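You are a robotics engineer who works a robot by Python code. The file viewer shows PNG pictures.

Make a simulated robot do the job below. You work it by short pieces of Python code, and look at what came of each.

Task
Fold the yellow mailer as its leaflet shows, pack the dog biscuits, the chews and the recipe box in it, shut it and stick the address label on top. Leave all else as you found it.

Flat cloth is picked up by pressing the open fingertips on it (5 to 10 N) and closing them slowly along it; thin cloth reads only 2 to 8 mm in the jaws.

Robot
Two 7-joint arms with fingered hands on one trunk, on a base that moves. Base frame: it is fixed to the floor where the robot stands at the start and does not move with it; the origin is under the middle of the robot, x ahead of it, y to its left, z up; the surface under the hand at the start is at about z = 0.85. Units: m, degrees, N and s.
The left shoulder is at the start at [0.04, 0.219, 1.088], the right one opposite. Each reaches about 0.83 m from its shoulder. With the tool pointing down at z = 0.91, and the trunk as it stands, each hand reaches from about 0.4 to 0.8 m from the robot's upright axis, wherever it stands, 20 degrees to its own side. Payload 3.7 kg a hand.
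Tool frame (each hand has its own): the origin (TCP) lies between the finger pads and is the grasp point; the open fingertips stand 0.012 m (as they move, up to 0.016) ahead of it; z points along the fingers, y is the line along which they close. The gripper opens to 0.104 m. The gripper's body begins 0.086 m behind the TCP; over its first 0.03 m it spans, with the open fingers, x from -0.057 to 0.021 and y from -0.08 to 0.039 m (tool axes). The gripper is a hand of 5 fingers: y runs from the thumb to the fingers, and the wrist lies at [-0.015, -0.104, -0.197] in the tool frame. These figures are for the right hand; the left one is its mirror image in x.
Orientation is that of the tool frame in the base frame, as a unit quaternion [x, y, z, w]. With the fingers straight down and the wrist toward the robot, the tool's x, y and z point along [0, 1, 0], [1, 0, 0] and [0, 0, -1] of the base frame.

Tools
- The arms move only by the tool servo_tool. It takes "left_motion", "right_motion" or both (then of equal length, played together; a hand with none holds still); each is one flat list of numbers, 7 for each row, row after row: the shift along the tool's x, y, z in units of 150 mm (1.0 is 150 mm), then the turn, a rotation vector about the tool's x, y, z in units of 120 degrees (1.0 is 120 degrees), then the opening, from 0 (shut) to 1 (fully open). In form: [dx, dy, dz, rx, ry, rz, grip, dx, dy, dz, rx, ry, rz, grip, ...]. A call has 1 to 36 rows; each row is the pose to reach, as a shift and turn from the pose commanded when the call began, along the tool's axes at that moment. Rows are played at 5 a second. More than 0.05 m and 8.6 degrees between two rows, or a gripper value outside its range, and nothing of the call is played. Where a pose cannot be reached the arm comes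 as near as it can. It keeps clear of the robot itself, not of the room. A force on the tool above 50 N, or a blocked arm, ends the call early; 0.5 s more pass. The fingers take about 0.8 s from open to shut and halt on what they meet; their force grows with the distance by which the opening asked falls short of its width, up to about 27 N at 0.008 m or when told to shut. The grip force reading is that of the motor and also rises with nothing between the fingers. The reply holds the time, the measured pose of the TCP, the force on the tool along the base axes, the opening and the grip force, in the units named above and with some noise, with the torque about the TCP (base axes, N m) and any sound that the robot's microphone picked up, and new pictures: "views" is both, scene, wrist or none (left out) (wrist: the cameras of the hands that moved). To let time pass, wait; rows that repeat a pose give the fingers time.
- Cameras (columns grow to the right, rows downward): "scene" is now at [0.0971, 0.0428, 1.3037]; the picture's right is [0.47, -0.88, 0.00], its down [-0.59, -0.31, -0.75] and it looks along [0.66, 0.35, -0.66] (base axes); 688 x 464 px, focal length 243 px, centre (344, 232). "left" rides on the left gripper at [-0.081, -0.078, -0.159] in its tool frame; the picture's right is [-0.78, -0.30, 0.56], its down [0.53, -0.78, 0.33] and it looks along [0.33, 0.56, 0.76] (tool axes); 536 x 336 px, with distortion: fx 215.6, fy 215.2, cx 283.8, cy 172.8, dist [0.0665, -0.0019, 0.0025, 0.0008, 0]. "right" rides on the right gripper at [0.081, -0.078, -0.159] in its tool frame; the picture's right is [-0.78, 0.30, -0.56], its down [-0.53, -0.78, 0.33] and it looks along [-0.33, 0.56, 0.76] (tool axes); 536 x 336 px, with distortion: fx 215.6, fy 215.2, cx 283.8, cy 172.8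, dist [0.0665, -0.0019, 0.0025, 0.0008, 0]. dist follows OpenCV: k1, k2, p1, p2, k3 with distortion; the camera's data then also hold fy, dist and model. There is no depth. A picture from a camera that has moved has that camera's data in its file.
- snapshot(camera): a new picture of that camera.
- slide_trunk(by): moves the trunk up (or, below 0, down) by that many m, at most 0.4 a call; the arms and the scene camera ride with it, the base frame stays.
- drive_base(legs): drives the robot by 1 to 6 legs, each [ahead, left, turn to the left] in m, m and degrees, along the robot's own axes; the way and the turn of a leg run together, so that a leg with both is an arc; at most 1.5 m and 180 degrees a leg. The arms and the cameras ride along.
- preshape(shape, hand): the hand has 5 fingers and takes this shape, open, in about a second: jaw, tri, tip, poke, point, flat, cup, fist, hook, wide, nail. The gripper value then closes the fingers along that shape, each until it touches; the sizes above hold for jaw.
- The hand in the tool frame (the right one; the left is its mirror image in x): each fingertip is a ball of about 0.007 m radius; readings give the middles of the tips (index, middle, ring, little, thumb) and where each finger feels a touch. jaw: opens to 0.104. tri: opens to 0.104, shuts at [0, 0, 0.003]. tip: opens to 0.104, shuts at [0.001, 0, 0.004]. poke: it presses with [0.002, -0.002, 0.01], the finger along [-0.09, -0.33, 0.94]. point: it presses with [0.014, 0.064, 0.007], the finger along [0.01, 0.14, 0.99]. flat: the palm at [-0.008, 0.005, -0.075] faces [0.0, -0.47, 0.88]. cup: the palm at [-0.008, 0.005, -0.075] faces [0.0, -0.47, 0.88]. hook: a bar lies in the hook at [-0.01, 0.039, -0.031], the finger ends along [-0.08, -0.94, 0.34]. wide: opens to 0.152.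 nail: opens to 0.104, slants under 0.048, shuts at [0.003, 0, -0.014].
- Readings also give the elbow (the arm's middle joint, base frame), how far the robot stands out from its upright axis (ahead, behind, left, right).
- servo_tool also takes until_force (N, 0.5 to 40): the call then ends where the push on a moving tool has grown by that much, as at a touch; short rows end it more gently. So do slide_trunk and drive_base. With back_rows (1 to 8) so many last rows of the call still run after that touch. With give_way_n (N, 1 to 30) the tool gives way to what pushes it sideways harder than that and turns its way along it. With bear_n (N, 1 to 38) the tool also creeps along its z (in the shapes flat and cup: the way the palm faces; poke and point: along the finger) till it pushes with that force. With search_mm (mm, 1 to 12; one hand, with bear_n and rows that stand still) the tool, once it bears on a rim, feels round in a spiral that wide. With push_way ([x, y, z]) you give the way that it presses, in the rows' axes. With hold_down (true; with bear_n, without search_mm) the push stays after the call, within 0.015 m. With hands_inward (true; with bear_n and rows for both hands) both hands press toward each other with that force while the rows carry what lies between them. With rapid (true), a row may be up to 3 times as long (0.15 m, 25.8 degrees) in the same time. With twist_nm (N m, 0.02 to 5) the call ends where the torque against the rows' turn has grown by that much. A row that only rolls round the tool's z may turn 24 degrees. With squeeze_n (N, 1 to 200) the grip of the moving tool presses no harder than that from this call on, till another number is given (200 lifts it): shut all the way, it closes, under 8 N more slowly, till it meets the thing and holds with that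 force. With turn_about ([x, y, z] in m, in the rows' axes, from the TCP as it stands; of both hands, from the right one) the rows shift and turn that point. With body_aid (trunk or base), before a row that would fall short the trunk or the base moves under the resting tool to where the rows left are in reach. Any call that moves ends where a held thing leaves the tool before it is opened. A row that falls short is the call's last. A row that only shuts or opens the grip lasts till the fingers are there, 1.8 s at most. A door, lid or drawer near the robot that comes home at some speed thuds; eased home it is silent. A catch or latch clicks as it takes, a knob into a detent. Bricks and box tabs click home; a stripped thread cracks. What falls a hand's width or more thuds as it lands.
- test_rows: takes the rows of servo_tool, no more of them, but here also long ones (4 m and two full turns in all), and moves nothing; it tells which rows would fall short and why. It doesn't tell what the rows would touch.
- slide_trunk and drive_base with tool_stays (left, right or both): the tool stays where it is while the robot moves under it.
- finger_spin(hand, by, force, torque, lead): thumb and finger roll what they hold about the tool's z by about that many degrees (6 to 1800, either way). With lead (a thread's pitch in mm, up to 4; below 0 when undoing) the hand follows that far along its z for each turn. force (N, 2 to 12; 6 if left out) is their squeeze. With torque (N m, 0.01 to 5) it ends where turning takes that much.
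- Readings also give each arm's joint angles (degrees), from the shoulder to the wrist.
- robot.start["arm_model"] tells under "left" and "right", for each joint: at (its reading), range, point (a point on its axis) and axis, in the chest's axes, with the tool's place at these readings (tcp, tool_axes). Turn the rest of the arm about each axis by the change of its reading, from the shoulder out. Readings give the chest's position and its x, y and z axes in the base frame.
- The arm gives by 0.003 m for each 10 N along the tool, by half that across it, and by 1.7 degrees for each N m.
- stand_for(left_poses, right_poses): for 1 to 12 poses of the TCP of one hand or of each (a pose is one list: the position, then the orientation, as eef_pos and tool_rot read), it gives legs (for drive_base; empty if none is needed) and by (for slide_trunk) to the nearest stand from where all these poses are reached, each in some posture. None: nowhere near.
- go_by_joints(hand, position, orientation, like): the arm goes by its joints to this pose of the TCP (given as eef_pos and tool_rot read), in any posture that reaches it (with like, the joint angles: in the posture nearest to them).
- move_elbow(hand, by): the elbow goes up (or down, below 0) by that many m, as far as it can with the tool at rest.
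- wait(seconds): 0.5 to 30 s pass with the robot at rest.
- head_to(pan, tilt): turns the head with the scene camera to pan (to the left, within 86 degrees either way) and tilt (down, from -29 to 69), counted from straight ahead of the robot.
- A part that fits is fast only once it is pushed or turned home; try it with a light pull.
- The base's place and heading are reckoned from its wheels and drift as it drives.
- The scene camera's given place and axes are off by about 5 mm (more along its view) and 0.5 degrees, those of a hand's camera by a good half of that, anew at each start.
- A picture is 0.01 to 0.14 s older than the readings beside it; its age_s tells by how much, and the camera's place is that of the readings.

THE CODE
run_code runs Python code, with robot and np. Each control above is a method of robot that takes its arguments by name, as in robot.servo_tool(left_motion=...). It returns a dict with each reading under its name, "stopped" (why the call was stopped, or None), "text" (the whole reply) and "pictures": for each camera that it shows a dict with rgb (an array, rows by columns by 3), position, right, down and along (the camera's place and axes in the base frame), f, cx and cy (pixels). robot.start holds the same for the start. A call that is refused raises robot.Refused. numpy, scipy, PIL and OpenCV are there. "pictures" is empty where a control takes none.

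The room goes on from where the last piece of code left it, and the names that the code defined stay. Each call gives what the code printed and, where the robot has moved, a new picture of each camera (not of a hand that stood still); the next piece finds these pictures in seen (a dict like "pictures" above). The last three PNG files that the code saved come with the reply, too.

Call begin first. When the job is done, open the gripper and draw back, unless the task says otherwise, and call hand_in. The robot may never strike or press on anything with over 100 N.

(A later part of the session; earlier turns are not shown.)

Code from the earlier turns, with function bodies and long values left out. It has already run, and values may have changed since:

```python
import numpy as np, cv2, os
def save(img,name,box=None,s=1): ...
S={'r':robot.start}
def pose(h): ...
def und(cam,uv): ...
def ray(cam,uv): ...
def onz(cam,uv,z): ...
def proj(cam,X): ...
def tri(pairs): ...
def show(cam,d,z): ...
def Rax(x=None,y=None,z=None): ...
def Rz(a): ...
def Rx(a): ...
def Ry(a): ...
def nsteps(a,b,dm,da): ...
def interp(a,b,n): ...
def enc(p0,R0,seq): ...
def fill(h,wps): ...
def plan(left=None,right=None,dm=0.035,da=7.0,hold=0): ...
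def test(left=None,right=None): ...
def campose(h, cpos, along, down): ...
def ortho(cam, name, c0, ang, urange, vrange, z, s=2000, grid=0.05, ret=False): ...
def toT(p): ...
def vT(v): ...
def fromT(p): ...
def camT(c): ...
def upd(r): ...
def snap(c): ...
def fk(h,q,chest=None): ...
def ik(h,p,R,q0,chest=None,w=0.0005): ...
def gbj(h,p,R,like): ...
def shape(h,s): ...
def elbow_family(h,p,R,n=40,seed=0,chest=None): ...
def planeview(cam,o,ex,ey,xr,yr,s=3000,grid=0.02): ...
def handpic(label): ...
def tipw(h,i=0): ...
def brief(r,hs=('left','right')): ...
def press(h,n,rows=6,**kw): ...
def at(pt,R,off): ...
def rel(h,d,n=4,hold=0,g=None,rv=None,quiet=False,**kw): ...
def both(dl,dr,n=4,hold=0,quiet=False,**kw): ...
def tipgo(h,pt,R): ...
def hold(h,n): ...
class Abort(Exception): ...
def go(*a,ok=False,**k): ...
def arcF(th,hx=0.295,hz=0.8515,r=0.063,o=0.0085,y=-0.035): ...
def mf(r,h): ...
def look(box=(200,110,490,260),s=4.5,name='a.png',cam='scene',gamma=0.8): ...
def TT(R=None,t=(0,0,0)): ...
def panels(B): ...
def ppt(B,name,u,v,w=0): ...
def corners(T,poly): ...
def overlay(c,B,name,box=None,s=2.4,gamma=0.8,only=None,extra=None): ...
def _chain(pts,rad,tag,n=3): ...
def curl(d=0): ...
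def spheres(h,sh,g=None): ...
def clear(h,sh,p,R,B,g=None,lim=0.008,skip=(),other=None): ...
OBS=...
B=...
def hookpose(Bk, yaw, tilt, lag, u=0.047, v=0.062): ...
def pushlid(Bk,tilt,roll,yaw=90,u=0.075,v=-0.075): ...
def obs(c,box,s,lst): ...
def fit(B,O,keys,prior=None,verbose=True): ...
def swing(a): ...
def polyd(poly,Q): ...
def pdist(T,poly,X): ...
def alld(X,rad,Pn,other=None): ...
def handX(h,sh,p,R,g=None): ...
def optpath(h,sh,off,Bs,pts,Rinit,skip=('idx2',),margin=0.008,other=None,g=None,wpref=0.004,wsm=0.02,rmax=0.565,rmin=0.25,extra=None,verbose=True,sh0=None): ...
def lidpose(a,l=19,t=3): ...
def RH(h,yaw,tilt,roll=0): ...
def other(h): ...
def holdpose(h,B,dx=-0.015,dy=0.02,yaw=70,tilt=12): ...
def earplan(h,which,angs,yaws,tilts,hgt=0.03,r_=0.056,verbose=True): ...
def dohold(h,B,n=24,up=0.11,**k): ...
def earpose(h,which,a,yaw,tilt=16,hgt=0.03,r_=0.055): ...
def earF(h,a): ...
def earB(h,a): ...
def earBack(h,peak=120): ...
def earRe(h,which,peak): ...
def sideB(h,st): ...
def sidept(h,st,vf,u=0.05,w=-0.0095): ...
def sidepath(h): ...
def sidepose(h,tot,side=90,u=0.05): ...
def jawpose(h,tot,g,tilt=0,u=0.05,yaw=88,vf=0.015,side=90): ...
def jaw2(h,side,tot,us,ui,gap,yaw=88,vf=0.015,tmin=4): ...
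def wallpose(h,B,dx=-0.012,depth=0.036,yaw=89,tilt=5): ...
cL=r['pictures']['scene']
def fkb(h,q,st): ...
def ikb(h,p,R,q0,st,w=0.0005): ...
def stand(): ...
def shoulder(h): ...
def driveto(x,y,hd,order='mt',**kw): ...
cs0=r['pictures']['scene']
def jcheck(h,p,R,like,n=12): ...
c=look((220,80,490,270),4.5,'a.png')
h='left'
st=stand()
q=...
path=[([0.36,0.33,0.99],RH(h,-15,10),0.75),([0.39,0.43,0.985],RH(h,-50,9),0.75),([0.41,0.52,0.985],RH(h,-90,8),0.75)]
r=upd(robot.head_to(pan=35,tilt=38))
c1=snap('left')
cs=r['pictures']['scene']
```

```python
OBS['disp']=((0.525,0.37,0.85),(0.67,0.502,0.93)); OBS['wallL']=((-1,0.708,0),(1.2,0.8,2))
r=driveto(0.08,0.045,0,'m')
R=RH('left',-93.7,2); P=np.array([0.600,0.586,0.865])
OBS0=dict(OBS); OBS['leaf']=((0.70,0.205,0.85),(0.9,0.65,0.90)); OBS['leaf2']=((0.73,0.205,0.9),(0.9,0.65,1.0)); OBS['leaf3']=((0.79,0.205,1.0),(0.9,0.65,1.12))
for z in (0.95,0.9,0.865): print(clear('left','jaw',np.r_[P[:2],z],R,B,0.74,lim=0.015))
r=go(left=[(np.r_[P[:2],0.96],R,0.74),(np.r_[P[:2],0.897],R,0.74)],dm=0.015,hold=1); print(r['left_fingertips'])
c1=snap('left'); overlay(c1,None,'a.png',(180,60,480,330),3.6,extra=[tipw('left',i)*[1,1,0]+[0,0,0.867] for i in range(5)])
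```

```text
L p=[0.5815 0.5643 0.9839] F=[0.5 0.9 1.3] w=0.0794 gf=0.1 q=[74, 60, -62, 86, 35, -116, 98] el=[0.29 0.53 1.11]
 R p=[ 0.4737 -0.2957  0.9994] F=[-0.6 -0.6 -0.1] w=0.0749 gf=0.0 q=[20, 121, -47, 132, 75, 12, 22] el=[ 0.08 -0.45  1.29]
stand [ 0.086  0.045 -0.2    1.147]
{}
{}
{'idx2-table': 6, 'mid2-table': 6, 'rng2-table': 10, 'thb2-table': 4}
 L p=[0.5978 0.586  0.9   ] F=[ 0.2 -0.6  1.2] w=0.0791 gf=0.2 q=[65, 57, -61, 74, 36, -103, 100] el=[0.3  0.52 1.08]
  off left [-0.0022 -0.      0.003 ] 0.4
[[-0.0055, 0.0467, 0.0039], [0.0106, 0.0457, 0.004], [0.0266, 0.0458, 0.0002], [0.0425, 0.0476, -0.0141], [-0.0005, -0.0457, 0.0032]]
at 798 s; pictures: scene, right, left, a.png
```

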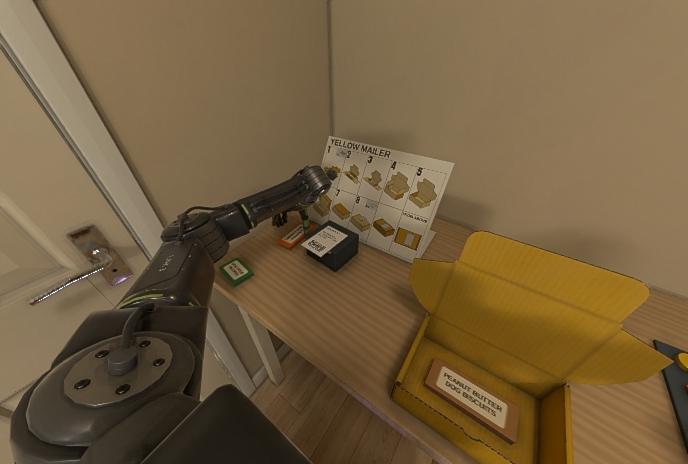

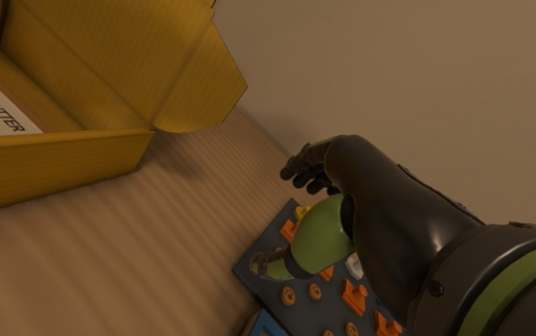

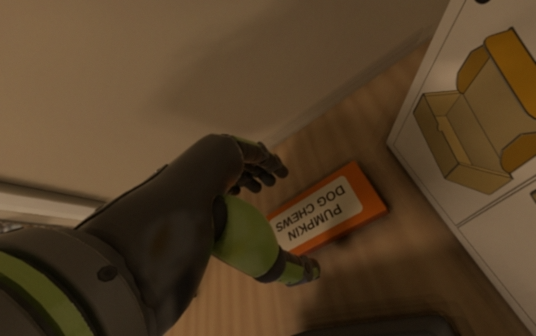

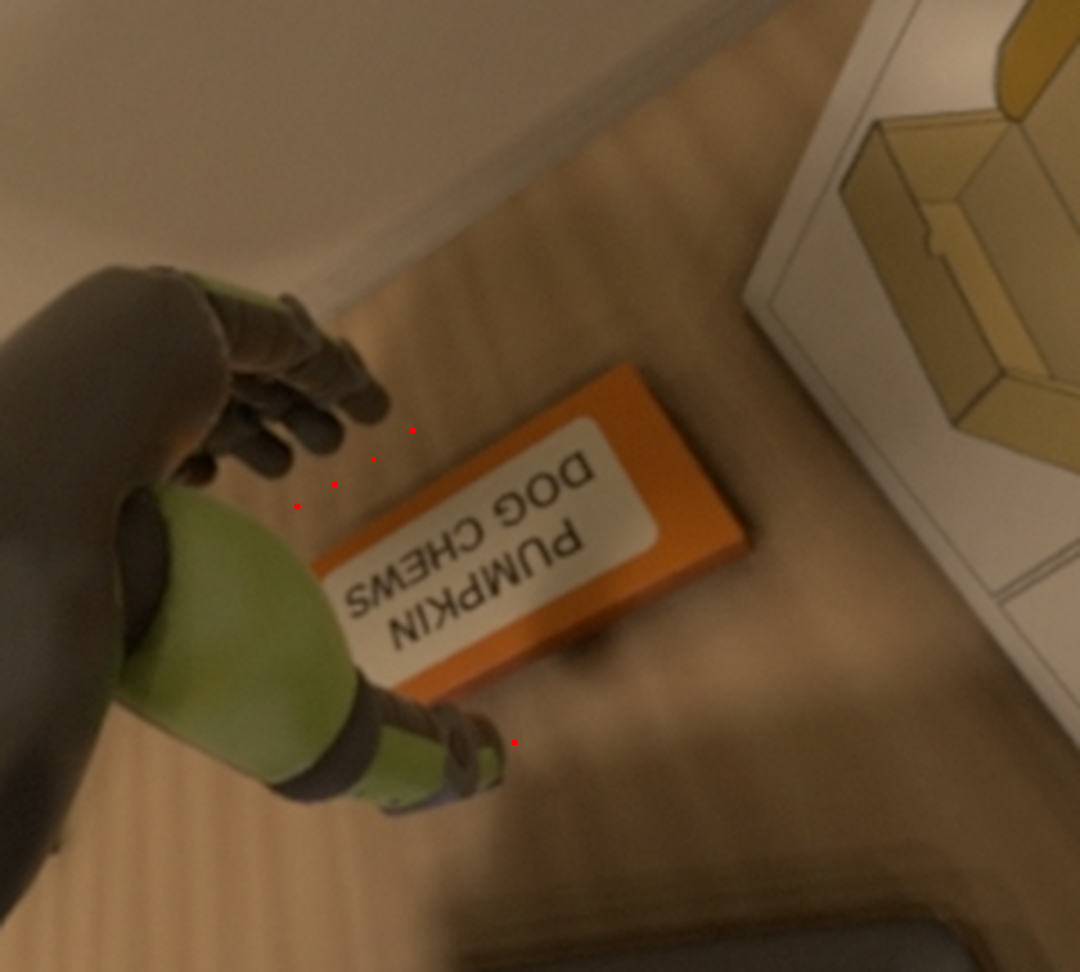

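```python
ortho(c1,'b.png',(0,0),0,(0.52,0.72),(0.48,0.68),0.867,s=4000,grid=0.02)
r=go(left=[([0.602,0.586,0.878],R,0.74)],dm=0.012,quiet=True)
r=rel('left',[0,0,-0.02],n=7,until_force=2.5); z=pose('left')[0][2]
assert z<0.868
if r['stopped']: r=rel('left',[0,0,0.003],n=1,quiet=True)
r=rel('left',[0,0,0],n=4,g=0.0,hold=1,squeeze_n=10); print(r['left_fingertips']); zg=pose('left')[0][2]
r=rel('left',[0,0,0.025],n=4,hold=1)
r=rel('left',[-0.01,0,0.09],n=6,hold=1)
```

```text
L p=[0.6011 0.5858 0.8626] F=[ 0.3 -0.7  1.3] w=0.0794 gf=0.0 q=[63, 55, -62, 70, 37, -99, 103] el=[0.3  0.51 1.07]
  >> left_touch: [-, -, -, -, [-0.0026, -0.0521, 0.0115]]
  STOP stopped in row 7 (left hand): the force on the tool changed by as much as was asked; the commanded pose now lies on the row's line, as far along as th
 L p=[0.6029 0.585  0.865 ] F=[ 0.2 -0.1  0.2] w=0.0509 gf=10.3 q=[63, 55, -62, 70, 36, -99, 102] el=[0.3  0.52 1.07]
  >> left_mean force: [0.11, 0.34, 0.08] | left_touch: [[-0.0062, 0.0283, 0.0039], [0.011, 0.0286, 0.0038], [0.0268, 0.0278, -0.0003], -, [0.0, -0.0278, 0.0027]] | right_mean force: [0.09, 0.0, 0.1]
[[-0.0064, 0.0326, 0.0036], [0.0113, 0.0329, 0.0051], [0.0271, 0.0333, 0.0005], [0.0428, 0.0296, -0.0118], [-0.0008, -0.0332, 0.0027]]
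 L p=[0.601  0.5857 0.8903] F=[-0.5 -0.4 -0.9] w=0.0508 gf=10.0 q=[65, 56, -61, 72, 37, -102, 101] el=[0.3  0.52 1.08]
  >> left_touch: [[-0.0057, 0.0282, 0.0042], [0.0104, 0.0274, 0.0047], [0.026, 0.028, 0.0012], -, [-0.0004, -0.0284, 0.0031]]
 L p=[0.5926 0.5843 0.9795] F=[ 0.1 -0.2 -1. ] w=0.0508 gf=9.9 q=[73, 58, -58, 76, 37, -112, 95] el=[0.3  0.52 1.11]
  >> left_touch: [[-0.0063, 0.0282, 0.0047], [0.0113, 0.0276, 0.0035], [0.027, 0.0286, 0.0012], -, [0.0005, -0.0278, 0.0035]]
at 806 s; pictures: scene, left, b.png
```

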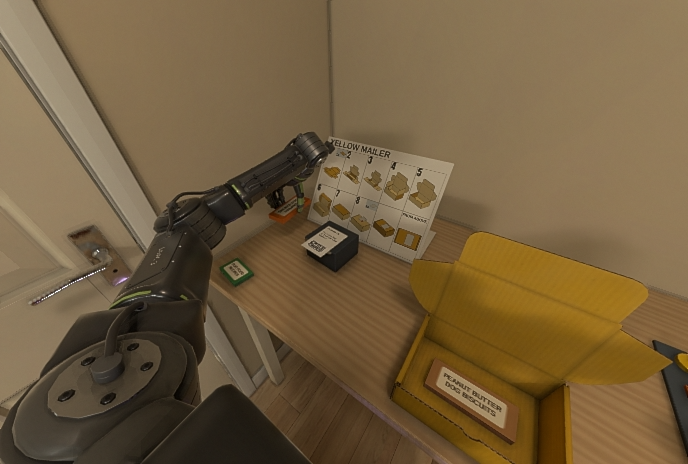

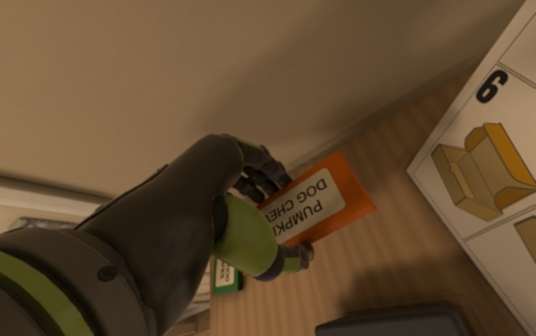

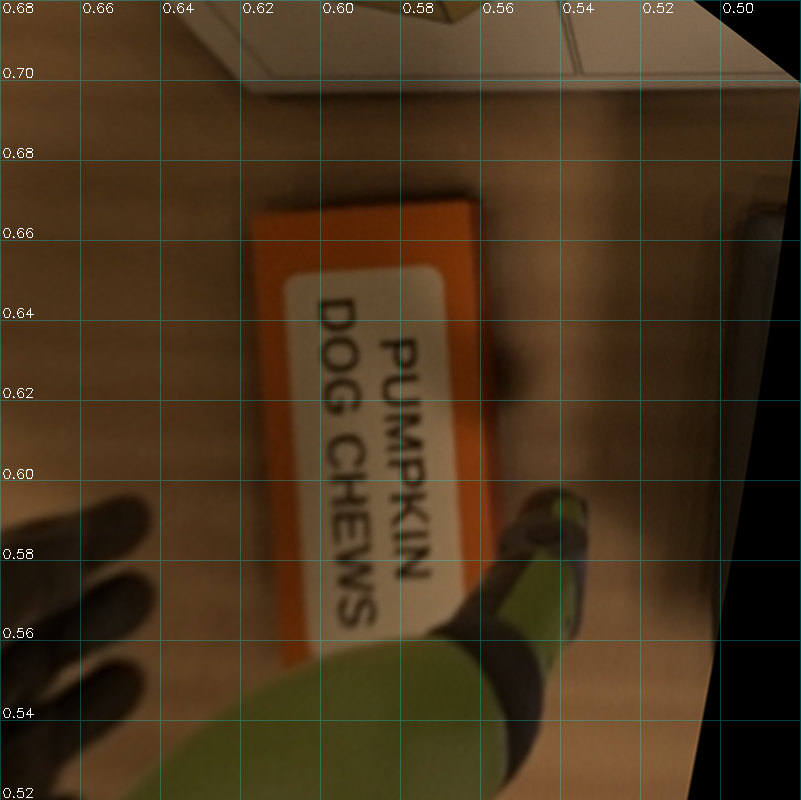

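```python
r=driveto(-0.09,0.0,0,'m')
r=upd(robot.head_to(pan=0,tilt=48))
R=RH('left',0,2)
path=[([0.41,0.43,0.985],RH('left',-60,3)),([0.41,0.30,0.985],RH('left',-25,3)),([0.415,0.15,0.985],RH('left',0,2)),([0.434,0.002,0.985],R)]
for p,R_ in path: 
    d=clear('left','jaw',np.array(p),R_,B,0.5,lim=0.012); print(d); assert all(v>4 for v in d.values())
r=go(left=path,dm=0.02,da=5,hold=1)
c=look((220,80,490,270),4.5,'a.png'); overlay(snap('left'),B,'c.png',None,2.2)
```

```text
L p=[0.4163 0.5406 0.9822] F=[ 0.4 -0.4 -0.3] w=0.0508 gf=10.5 q=[73, 58, -58, 76, 37, -112, 95] el=[0.13 0.48 1.11]
 R p=[ 0.2963 -0.3407  0.9998] F=[ 1.1  0.2 -0.9] w=0.0749 gf=0.0 q=[21, 121, -48, 132, 76, 12, 21] el=[-0.1 -0.5  1.3]
  >> left_touch: [[-0.0053, 0.0281, 0.0043], [0.0109, 0.0281, 0.0039], [0.0271, 0.0281, 0.0013], -, [-0.0003, -0.0285, 0.0028]]
stand [-0.095  0.002 -0.3    1.148]
{}
{}
{}
{}
 L p=[0.4359 0.0018 0.9835] F=[-0.8 -0.5 -0.5] w=0.0501 gf=10.7 q=[77, 16, -69, 99, 41, -98, 70] el=[0.25 0.29 1.09]
  >> left_touch: [[-0.0061, 0.0274, 0.0043], [0.01, 0.0268, 0.0027], [0.0282, 0.0269, 0.0014], -, [0.0, -0.0274, 0.003]]
at 817 s; pictures: scene, right, left, a.png, c.png
```

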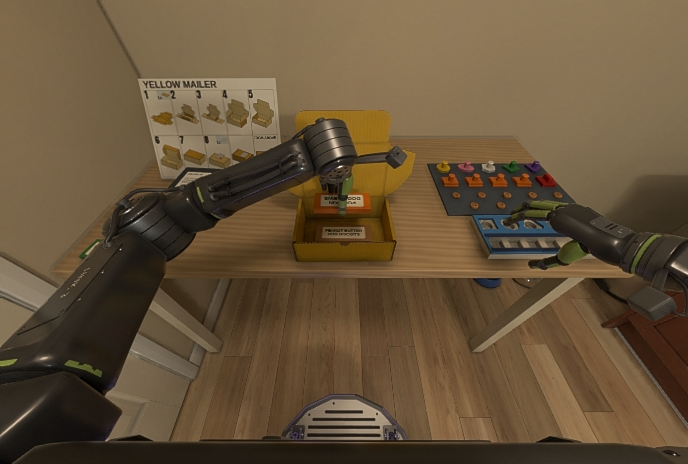

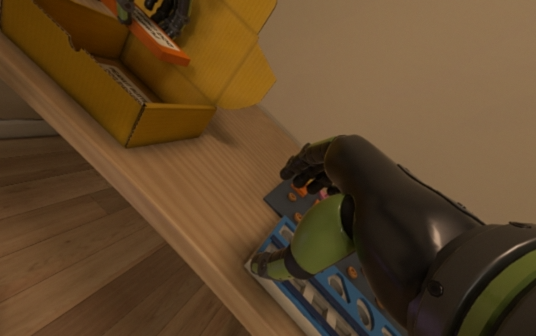

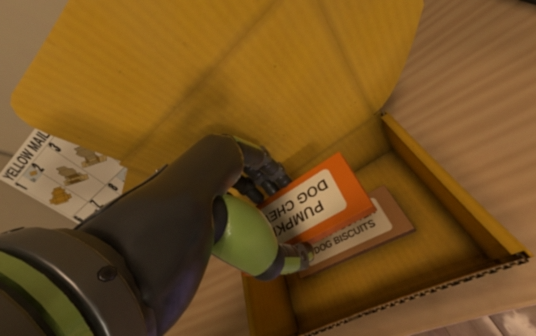

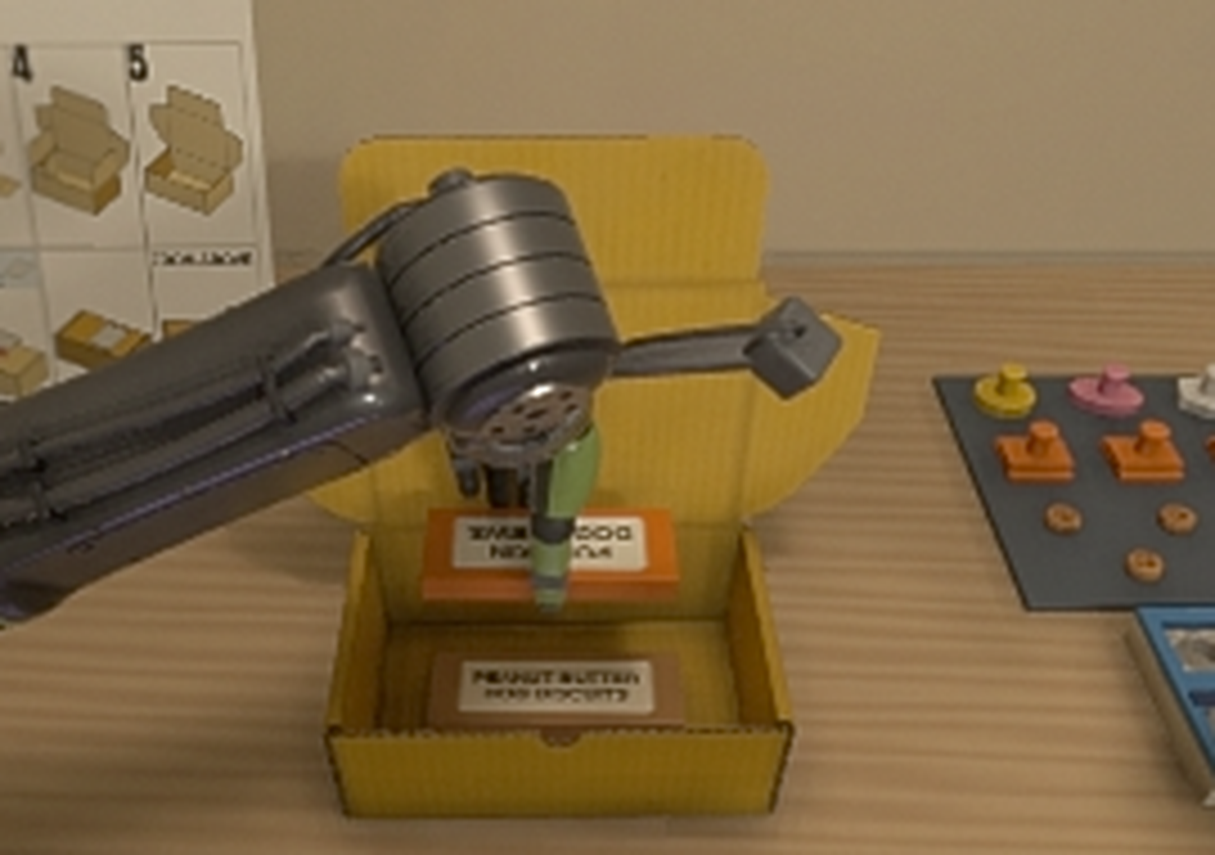

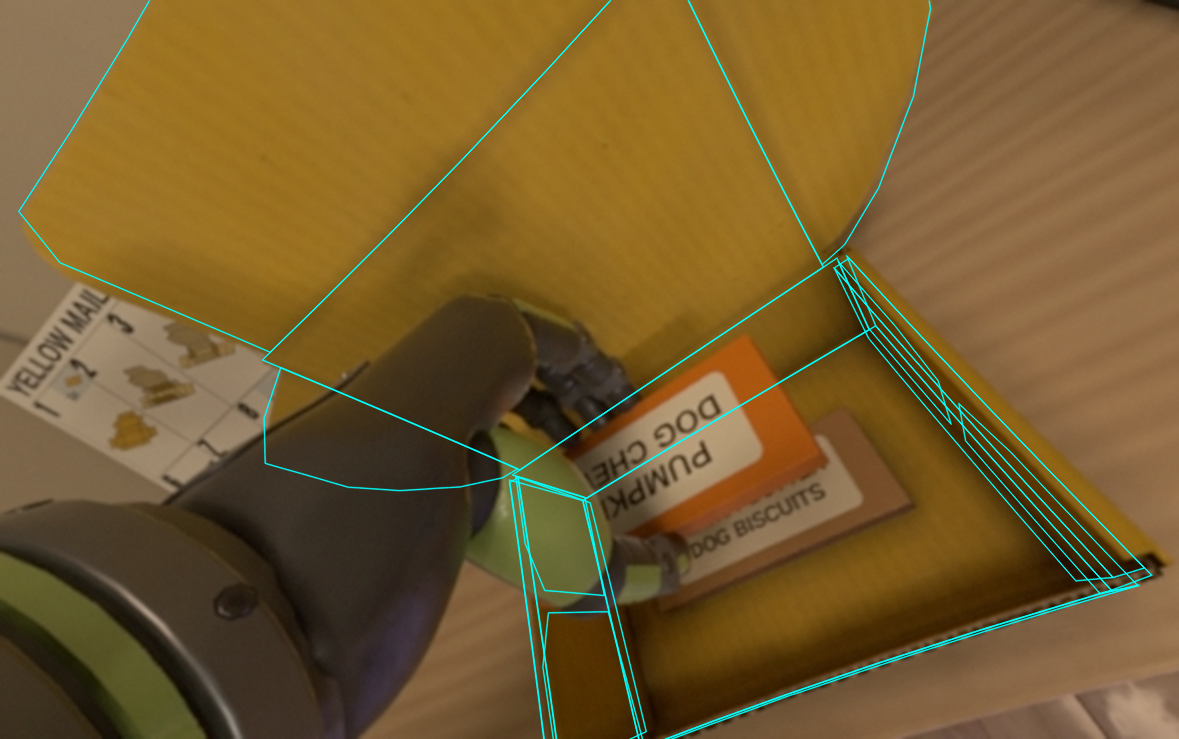

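```python
r=go(left=[([0.4365,0.0,0.903],R)],dm=0.015)
r=rel('left',[0,0,-0.024],n=9,until_force=2.0)
assert r['stopped'] and pose('left')[0][2]<0.893
r=rel('left',[0,0,0.001],n=4,g=0.66,hold=1,squeeze_n=200)
p,R=pose('left'); r=go(left=[(p+[0,0,0.10],R),([0.41,0.16,0.985],R),([0.40,0.33,0.96],RH('left',-8,3),0.78)],dm=0.018)
c=look((220,80,490,270),4.5,'a.png')
q=S['r']['left_joint angles']; st=stand()
for yaw in (7,0,-8):
    for z in (0.93,0.865):
        R=RH('left',yaw,2); p=np.array([0.389,0.600,z]); print(yaw,z,ikb('left',p,R,q,st),(p+R.apply([0.015,-0.104,-0.197])).round(3),clear('left','jaw',p,R,B,0.78,lim=0.04,skip=[(t,'table') for t in spheres('left','jaw',0.7)[2]]))
```

```text
L p=[0.4355 0.0015 0.9037] F=[-0.1 -0.7  0. ] w=0.0501 gf=9.8 q=[70, 17, -75, 98, 34, -91, 73] el=[0.24 0.29 1.05]
  >> left_touch: [[-0.0066, 0.0267, 0.0036], [0.0105, 0.0271, 0.0026], [0.028, 0.0276, 0.0014], -, [0.0004, -0.028, 0.0024]]
 L p=[ 0.4354 -0.0005  0.8846] F=[-0.1 -0.2  1.5] w=0.0502 gf=9.8 q=[68, 17, -76, 98, 32, -89, 73] el=[0.23 0.3  1.04]
  >> left_touch: [[-0.0054, 0.0278, 0.0038], [0.0107, 0.028, 0.003], [0.0276, 0.0278, 0.001], -, [-0.0006, -0.0276, 0.003]]
  STOP stopped in row 9 (left hand): the force on the tool changed by as much as was asked; the commanded pose now lies on the row's line, as far along as th
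 L p=[0.4353 0.0009 0.8862] F=[0.6 1.8 0. ] w=0.0704 gf=0.0 q=[68, 17, -76, 98, 32, -89, 73] el=[0.24 0.29 1.04]
 L p=[0.3998 0.3287 0.9605] F=[0.7 0.2 0.1] w=0.0821 gf=0.1 q=[62, 70, -56, 117, 54, -76, 53] el=[0.06 0.51 1.1 ]
7 0.93 ([49, 81, -45, 68, 100, -56, -28], 0.0, 0.0, array([0.  , 0.53, 1.12]), 0.529) [0.281 0.628 1.123] {'wrist1-wallL': 34}
7 0.865 ([37, 78, -40, 65, 102, -49, -32], 0.0, 0.0, array([0.01, 0.53, 1.09]), 0.536) [0.281 0.628 1.058] {'wrist1-wallL': 34}
0 0.93 ([52, 83, -51, 72, 96, -52, -16], 0.0, 0.0, array([-0.  ,  0.53,  1.13]), 0.517) [0.278 0.615 1.123] {}
0 0.865 ([42, 81, -50, 69, 98, -43, -19], 0.0, 0.0, array([0.  , 0.53, 1.11]), 0.525) [0.278 0.615 1.058] {}
-8 0.93 ([54, 85, -55, 76, 88, -50, -2], 0.0, 0.0, array([-0.01,  0.53,  1.13]), 0.505) [0.277 0.599 1.123] {}
-8 0.865 ([46, 82, -56, 74, 90, -40, -3], 0.0, 0.0, array([-0.  ,  0.53,  1.12]), 0.512) [0.277 0.599 1.058] {}
at 829 s; pictures: scene, left, a.png
```

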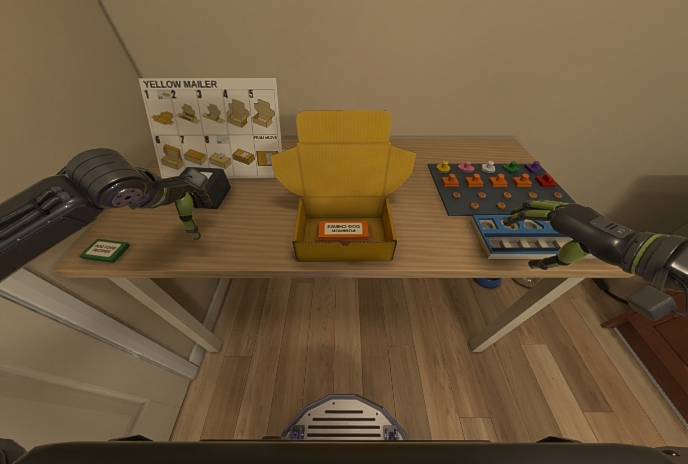

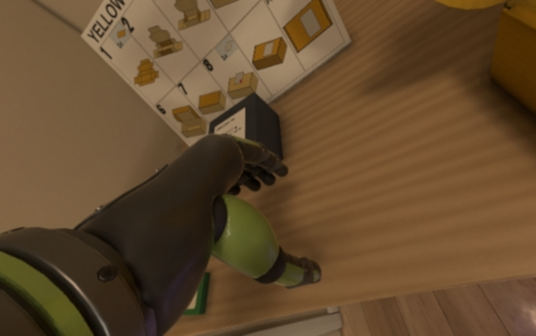

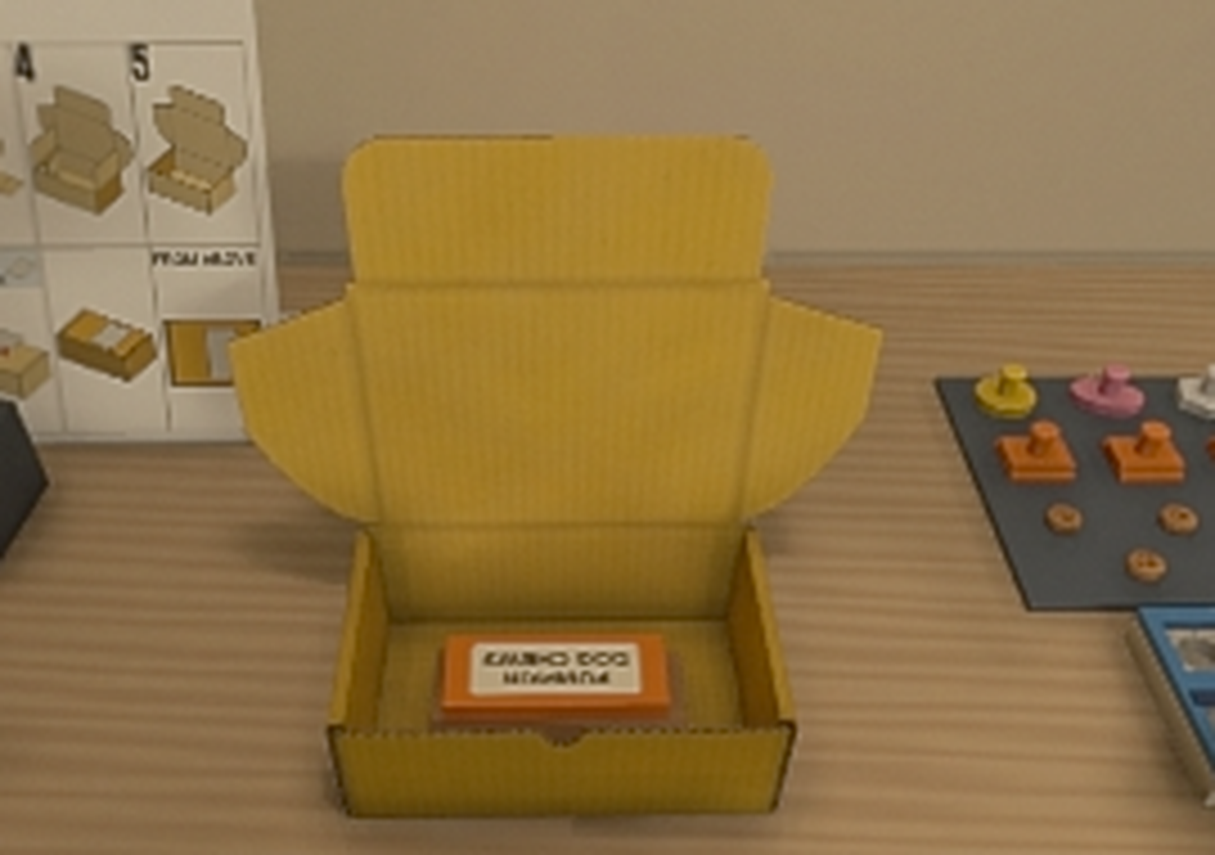

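```python
r=upd(robot.head_to(pan=40,tilt=38))
R=RH('left',1,2)
r=go(left=[([0.395,0.48,0.94],RH('left',-5,2),0.78),([0.388,0.56,0.92],R,0.78)],dm=0.018,hold=1)
r=go(left=[([0.388,0.603,0.90],R,0.78)],dm=0.01,hold=1,until_force=4)
c1=snap('left'); overlay(c1,None,'a.png',(130,60,430,330),3.6,extra=[tipw('left',i)*[1,1,0]+[0,0,0.867] for i in range(5)])
ortho(c1,'b.png',(0,0),0,(0.32,0.48),(0.52,0.72),0.867,s=4000,grid=0.02)
```

```text
L p=[0.3883 0.5615 0.9211] F=[-0.1 -0.8 -0.1] w=0.0821 gf=0.2 q=[51, 86, -54, 82, 92, -48, -8] el=[-0.02  0.53  1.14]
 L p=[0.3872 0.6026 0.899 ] F=[-0.3 -0.5 -0.3] w=0.0821 gf=0.0 q=[50, 83, -53, 71, 99, -48, -19] el=[-0.    0.53  1.12]
at 837 s; pictures: scene, left, a.png, b.png
```

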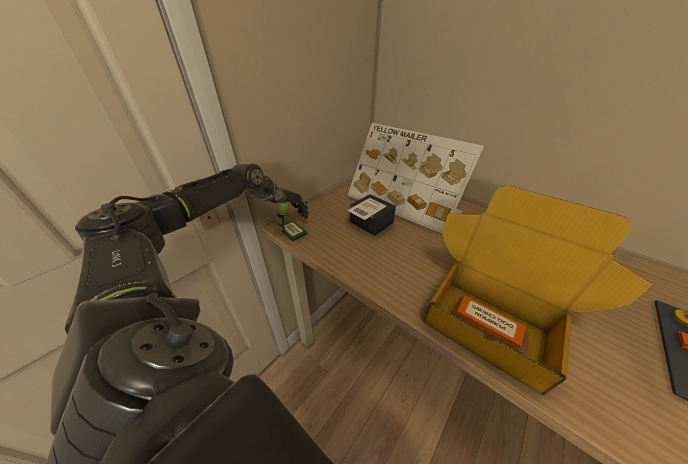

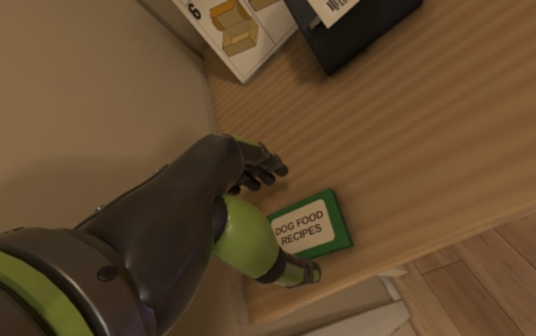

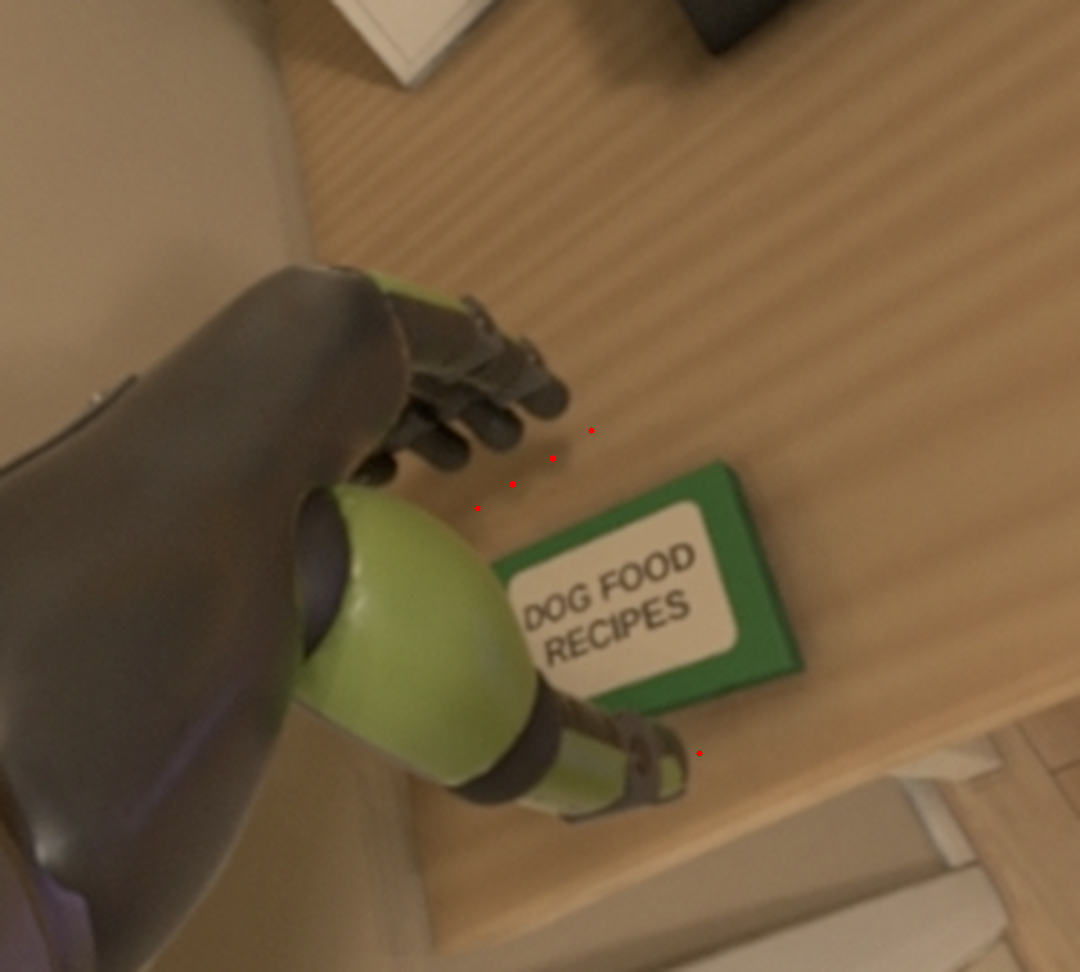

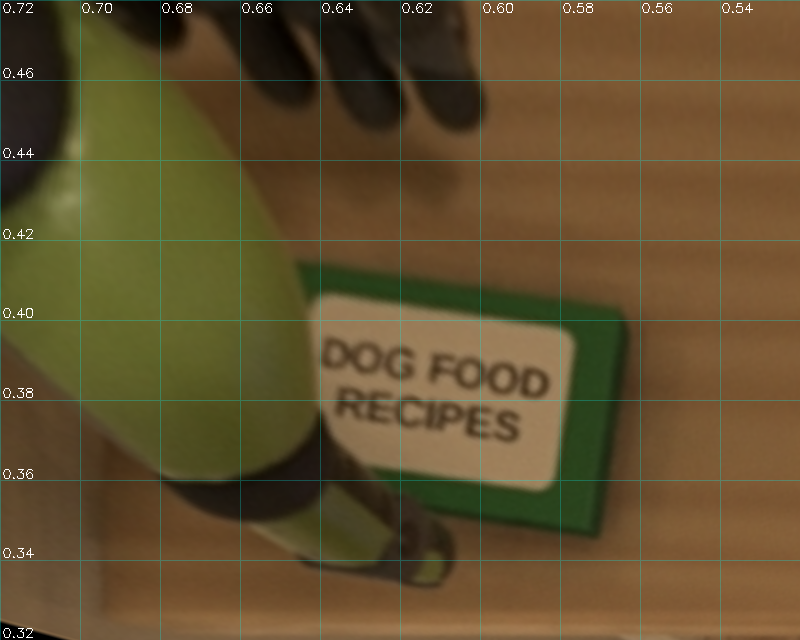

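```python
R=RH('left',3,2)
r=go(left=[([0.382,0.605,0.893],R,0.78),([0.382,0.605,0.878],R,0.78)],dm=0.008,until_force=4); assert not r['stopped']
r=rel('left',[0,0,-0.02],n=7,until_force=2.5); z=pose('left')[0][2]
assert z<0.868
if r['stopped']: r=rel('left',[0,0,0.003],n=1,quiet=True)
r=rel('left',[0,0,0],n=5,g=0.0,hold=1,squeeze_n=10); print(r['left_fingertips'])
r=rel('left',[0.003,-0.008,0.025],n=4,hold=1)
overlay(snap('left'),None,'a.png',(130,60,430,330),3.6)
```

```text
L p=[0.3811 0.604  0.8791] F=[-0.5  0.2  0.4] w=0.0821 gf=0.1 q=[47, 83, -54, 69, 103, -45, -25] el=[-0.01  0.53  1.12]
 L p=[0.3822 0.6044 0.8613] F=[ 0.8  0.  -0.5] w=0.0825 gf=0.0 q=[49, 82, -59, 68, 105, -42, -26] el=[0.   0.53 1.12]
  >> left_touch: [-, -, -, -, [0.0009, -0.0519, 0.011]]
  STOP stopped in row 7 (left hand): the force on the tool changed by as much as was asked; the commanded pose now lies on the row's line, as far along as th
 L p=[0.3823 0.6035 0.8658] F=[0.5 0.  0.1] w=0.052 gf=10.1 q=[49, 82, -59, 69, 105, -42, -26] el=[0.   0.53 1.12]
  >> left_mean force: [0.04, -0.05, -0.02] | left_touch: [[-0.0056, 0.0268, 0.0033], [0.0114, 0.0277, 0.0038], [0.0279, 0.0297, 0.0027], -, [-0.0007, -0.0309, 0.0033]] | right_mean force: [-0.1, -0.08, -0.06]
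[[-0.0058, 0.0321, 0.0037], [0.0112, 0.0326, 0.0044], [0.0275, 0.0335, -0.0003], [0.0416, 0.0283, -0.0118], [-0.0005, -0.0362, 0.0032]]
 L p=[0.3852 0.5961 0.8899] F=[ 0.2 -0.9  0.1] w=0.0518 gf=9.8 q=[51, 83, -58, 71, 102, -46, -22] el=[-0.    0.53  1.12]
  >> left_touch: [[-0.0062, 0.0271, 0.0045], [0.0107, 0.0287, 0.0039], [0.0284, 0.0289, 0.004], -, [-0.0013, -0.0313, 0.003]]
at 844 s; pictures: scene, left, a.png
```

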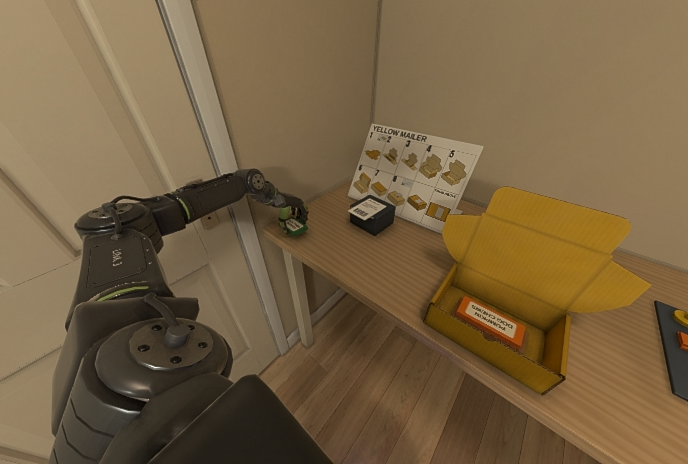

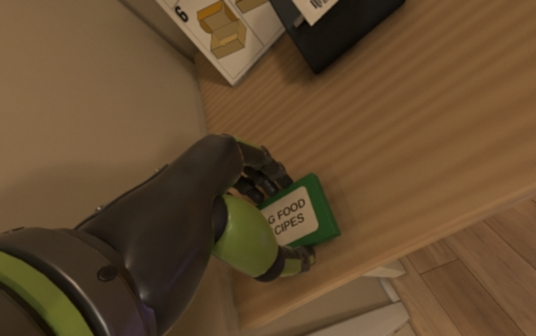

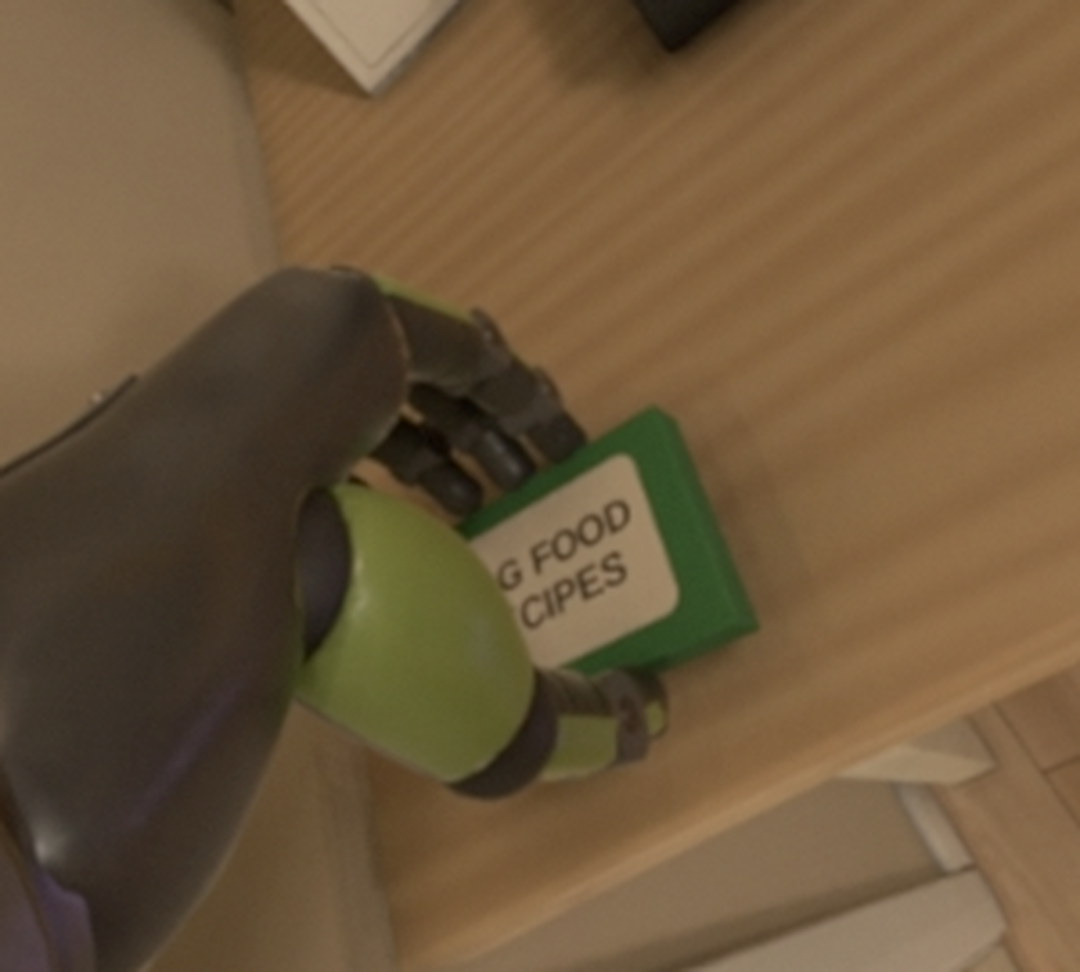

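```python
r=upd(robot.head_to(pan=0,tilt=48))
R=RH('left',-2,2)
r=go(left=[([0.395,0.48,0.95],RH('left',-4,2)),([0.41,0.30,0.985],RH('left',-4,2)),([0.415,0.15,0.985],R),([0.437,-0.006,0.985],R),([0.437,-0.006,0.925],R)],dm=0.02,da=5,hold=1)
r=rel('left',[0,0,-0.027],n=10,until_force=2.0)
assert r['stopped'] and pose('left')[0][2]<0.912
r=rel('left',[0,0,0.001],n=4,g=0.68,hold=1,squeeze_n=200)
p,R=pose('left'); r=go(left=[(p+[0,0,0.08],R),([0.40,0.14,0.99],RH('left',10,5)),([0.37,0.25,1.0],RH('left',25,12),0.78)],dm=0.018)
c=look((220,80,490,270),4.5,'a.png'); overlay(snap('left'),None,'b.png',None,2.2)
```

```text
L p=[ 0.4353 -0.0064  0.9244] F=[-0.3 -0.  -0.4] w=0.0514 gf=9.7 q=[72, 15, -73, 97, 35, -94, 73] el=[0.24 0.28 1.06]
  >> left_mean force: [0.01, 0.1, -0.7] | left_touch: [[-0.0048, 0.0274, 0.0037], [0.0107, 0.028, 0.0046], [0.0263, 0.0284, 0.0048], -, [-0.0005, -0.0311, 0.0024]] | right_mean force: [-0.26, -0.14, -0.11]
 L p=[ 0.4347 -0.0062  0.903 ] F=[0.4 0.6 0.8] w=0.0515 gf=10.6 q=[69, 15, -74, 97, 33, -93, 74] el=[0.24 0.28 1.05]
  >> left_touch: [[-0.0052, 0.0266, 0.0035], [0.0108, 0.0283, 0.0045], [0.0274, 0.0292, 0.0052], -, [-0.0006, -0.0306, 0.0032]]
  STOP stopped in row 10 (left hand): the force on the tool changed by as much as was asked; the commanded pose now lies on the row's line, as far along as t
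 L p=[ 0.4347 -0.0062  0.9029] F=[ 0.2 -0.4 -0.7] w=0.0731 gf=0.0 q=[69, 15, -74, 97, 33, -92, 74] el=[0.24 0.28 1.05]
 L p=[0.3686 0.2518 0.9983] F=[-0.8  0.1  0.5] w=0.0825 gf=0.1 q=[59, 75, -51, 125, 69, -56, 26] el=[0.04 0.52 1.11]
at 864 s; pictures: scene, left, a.png, b.png
```

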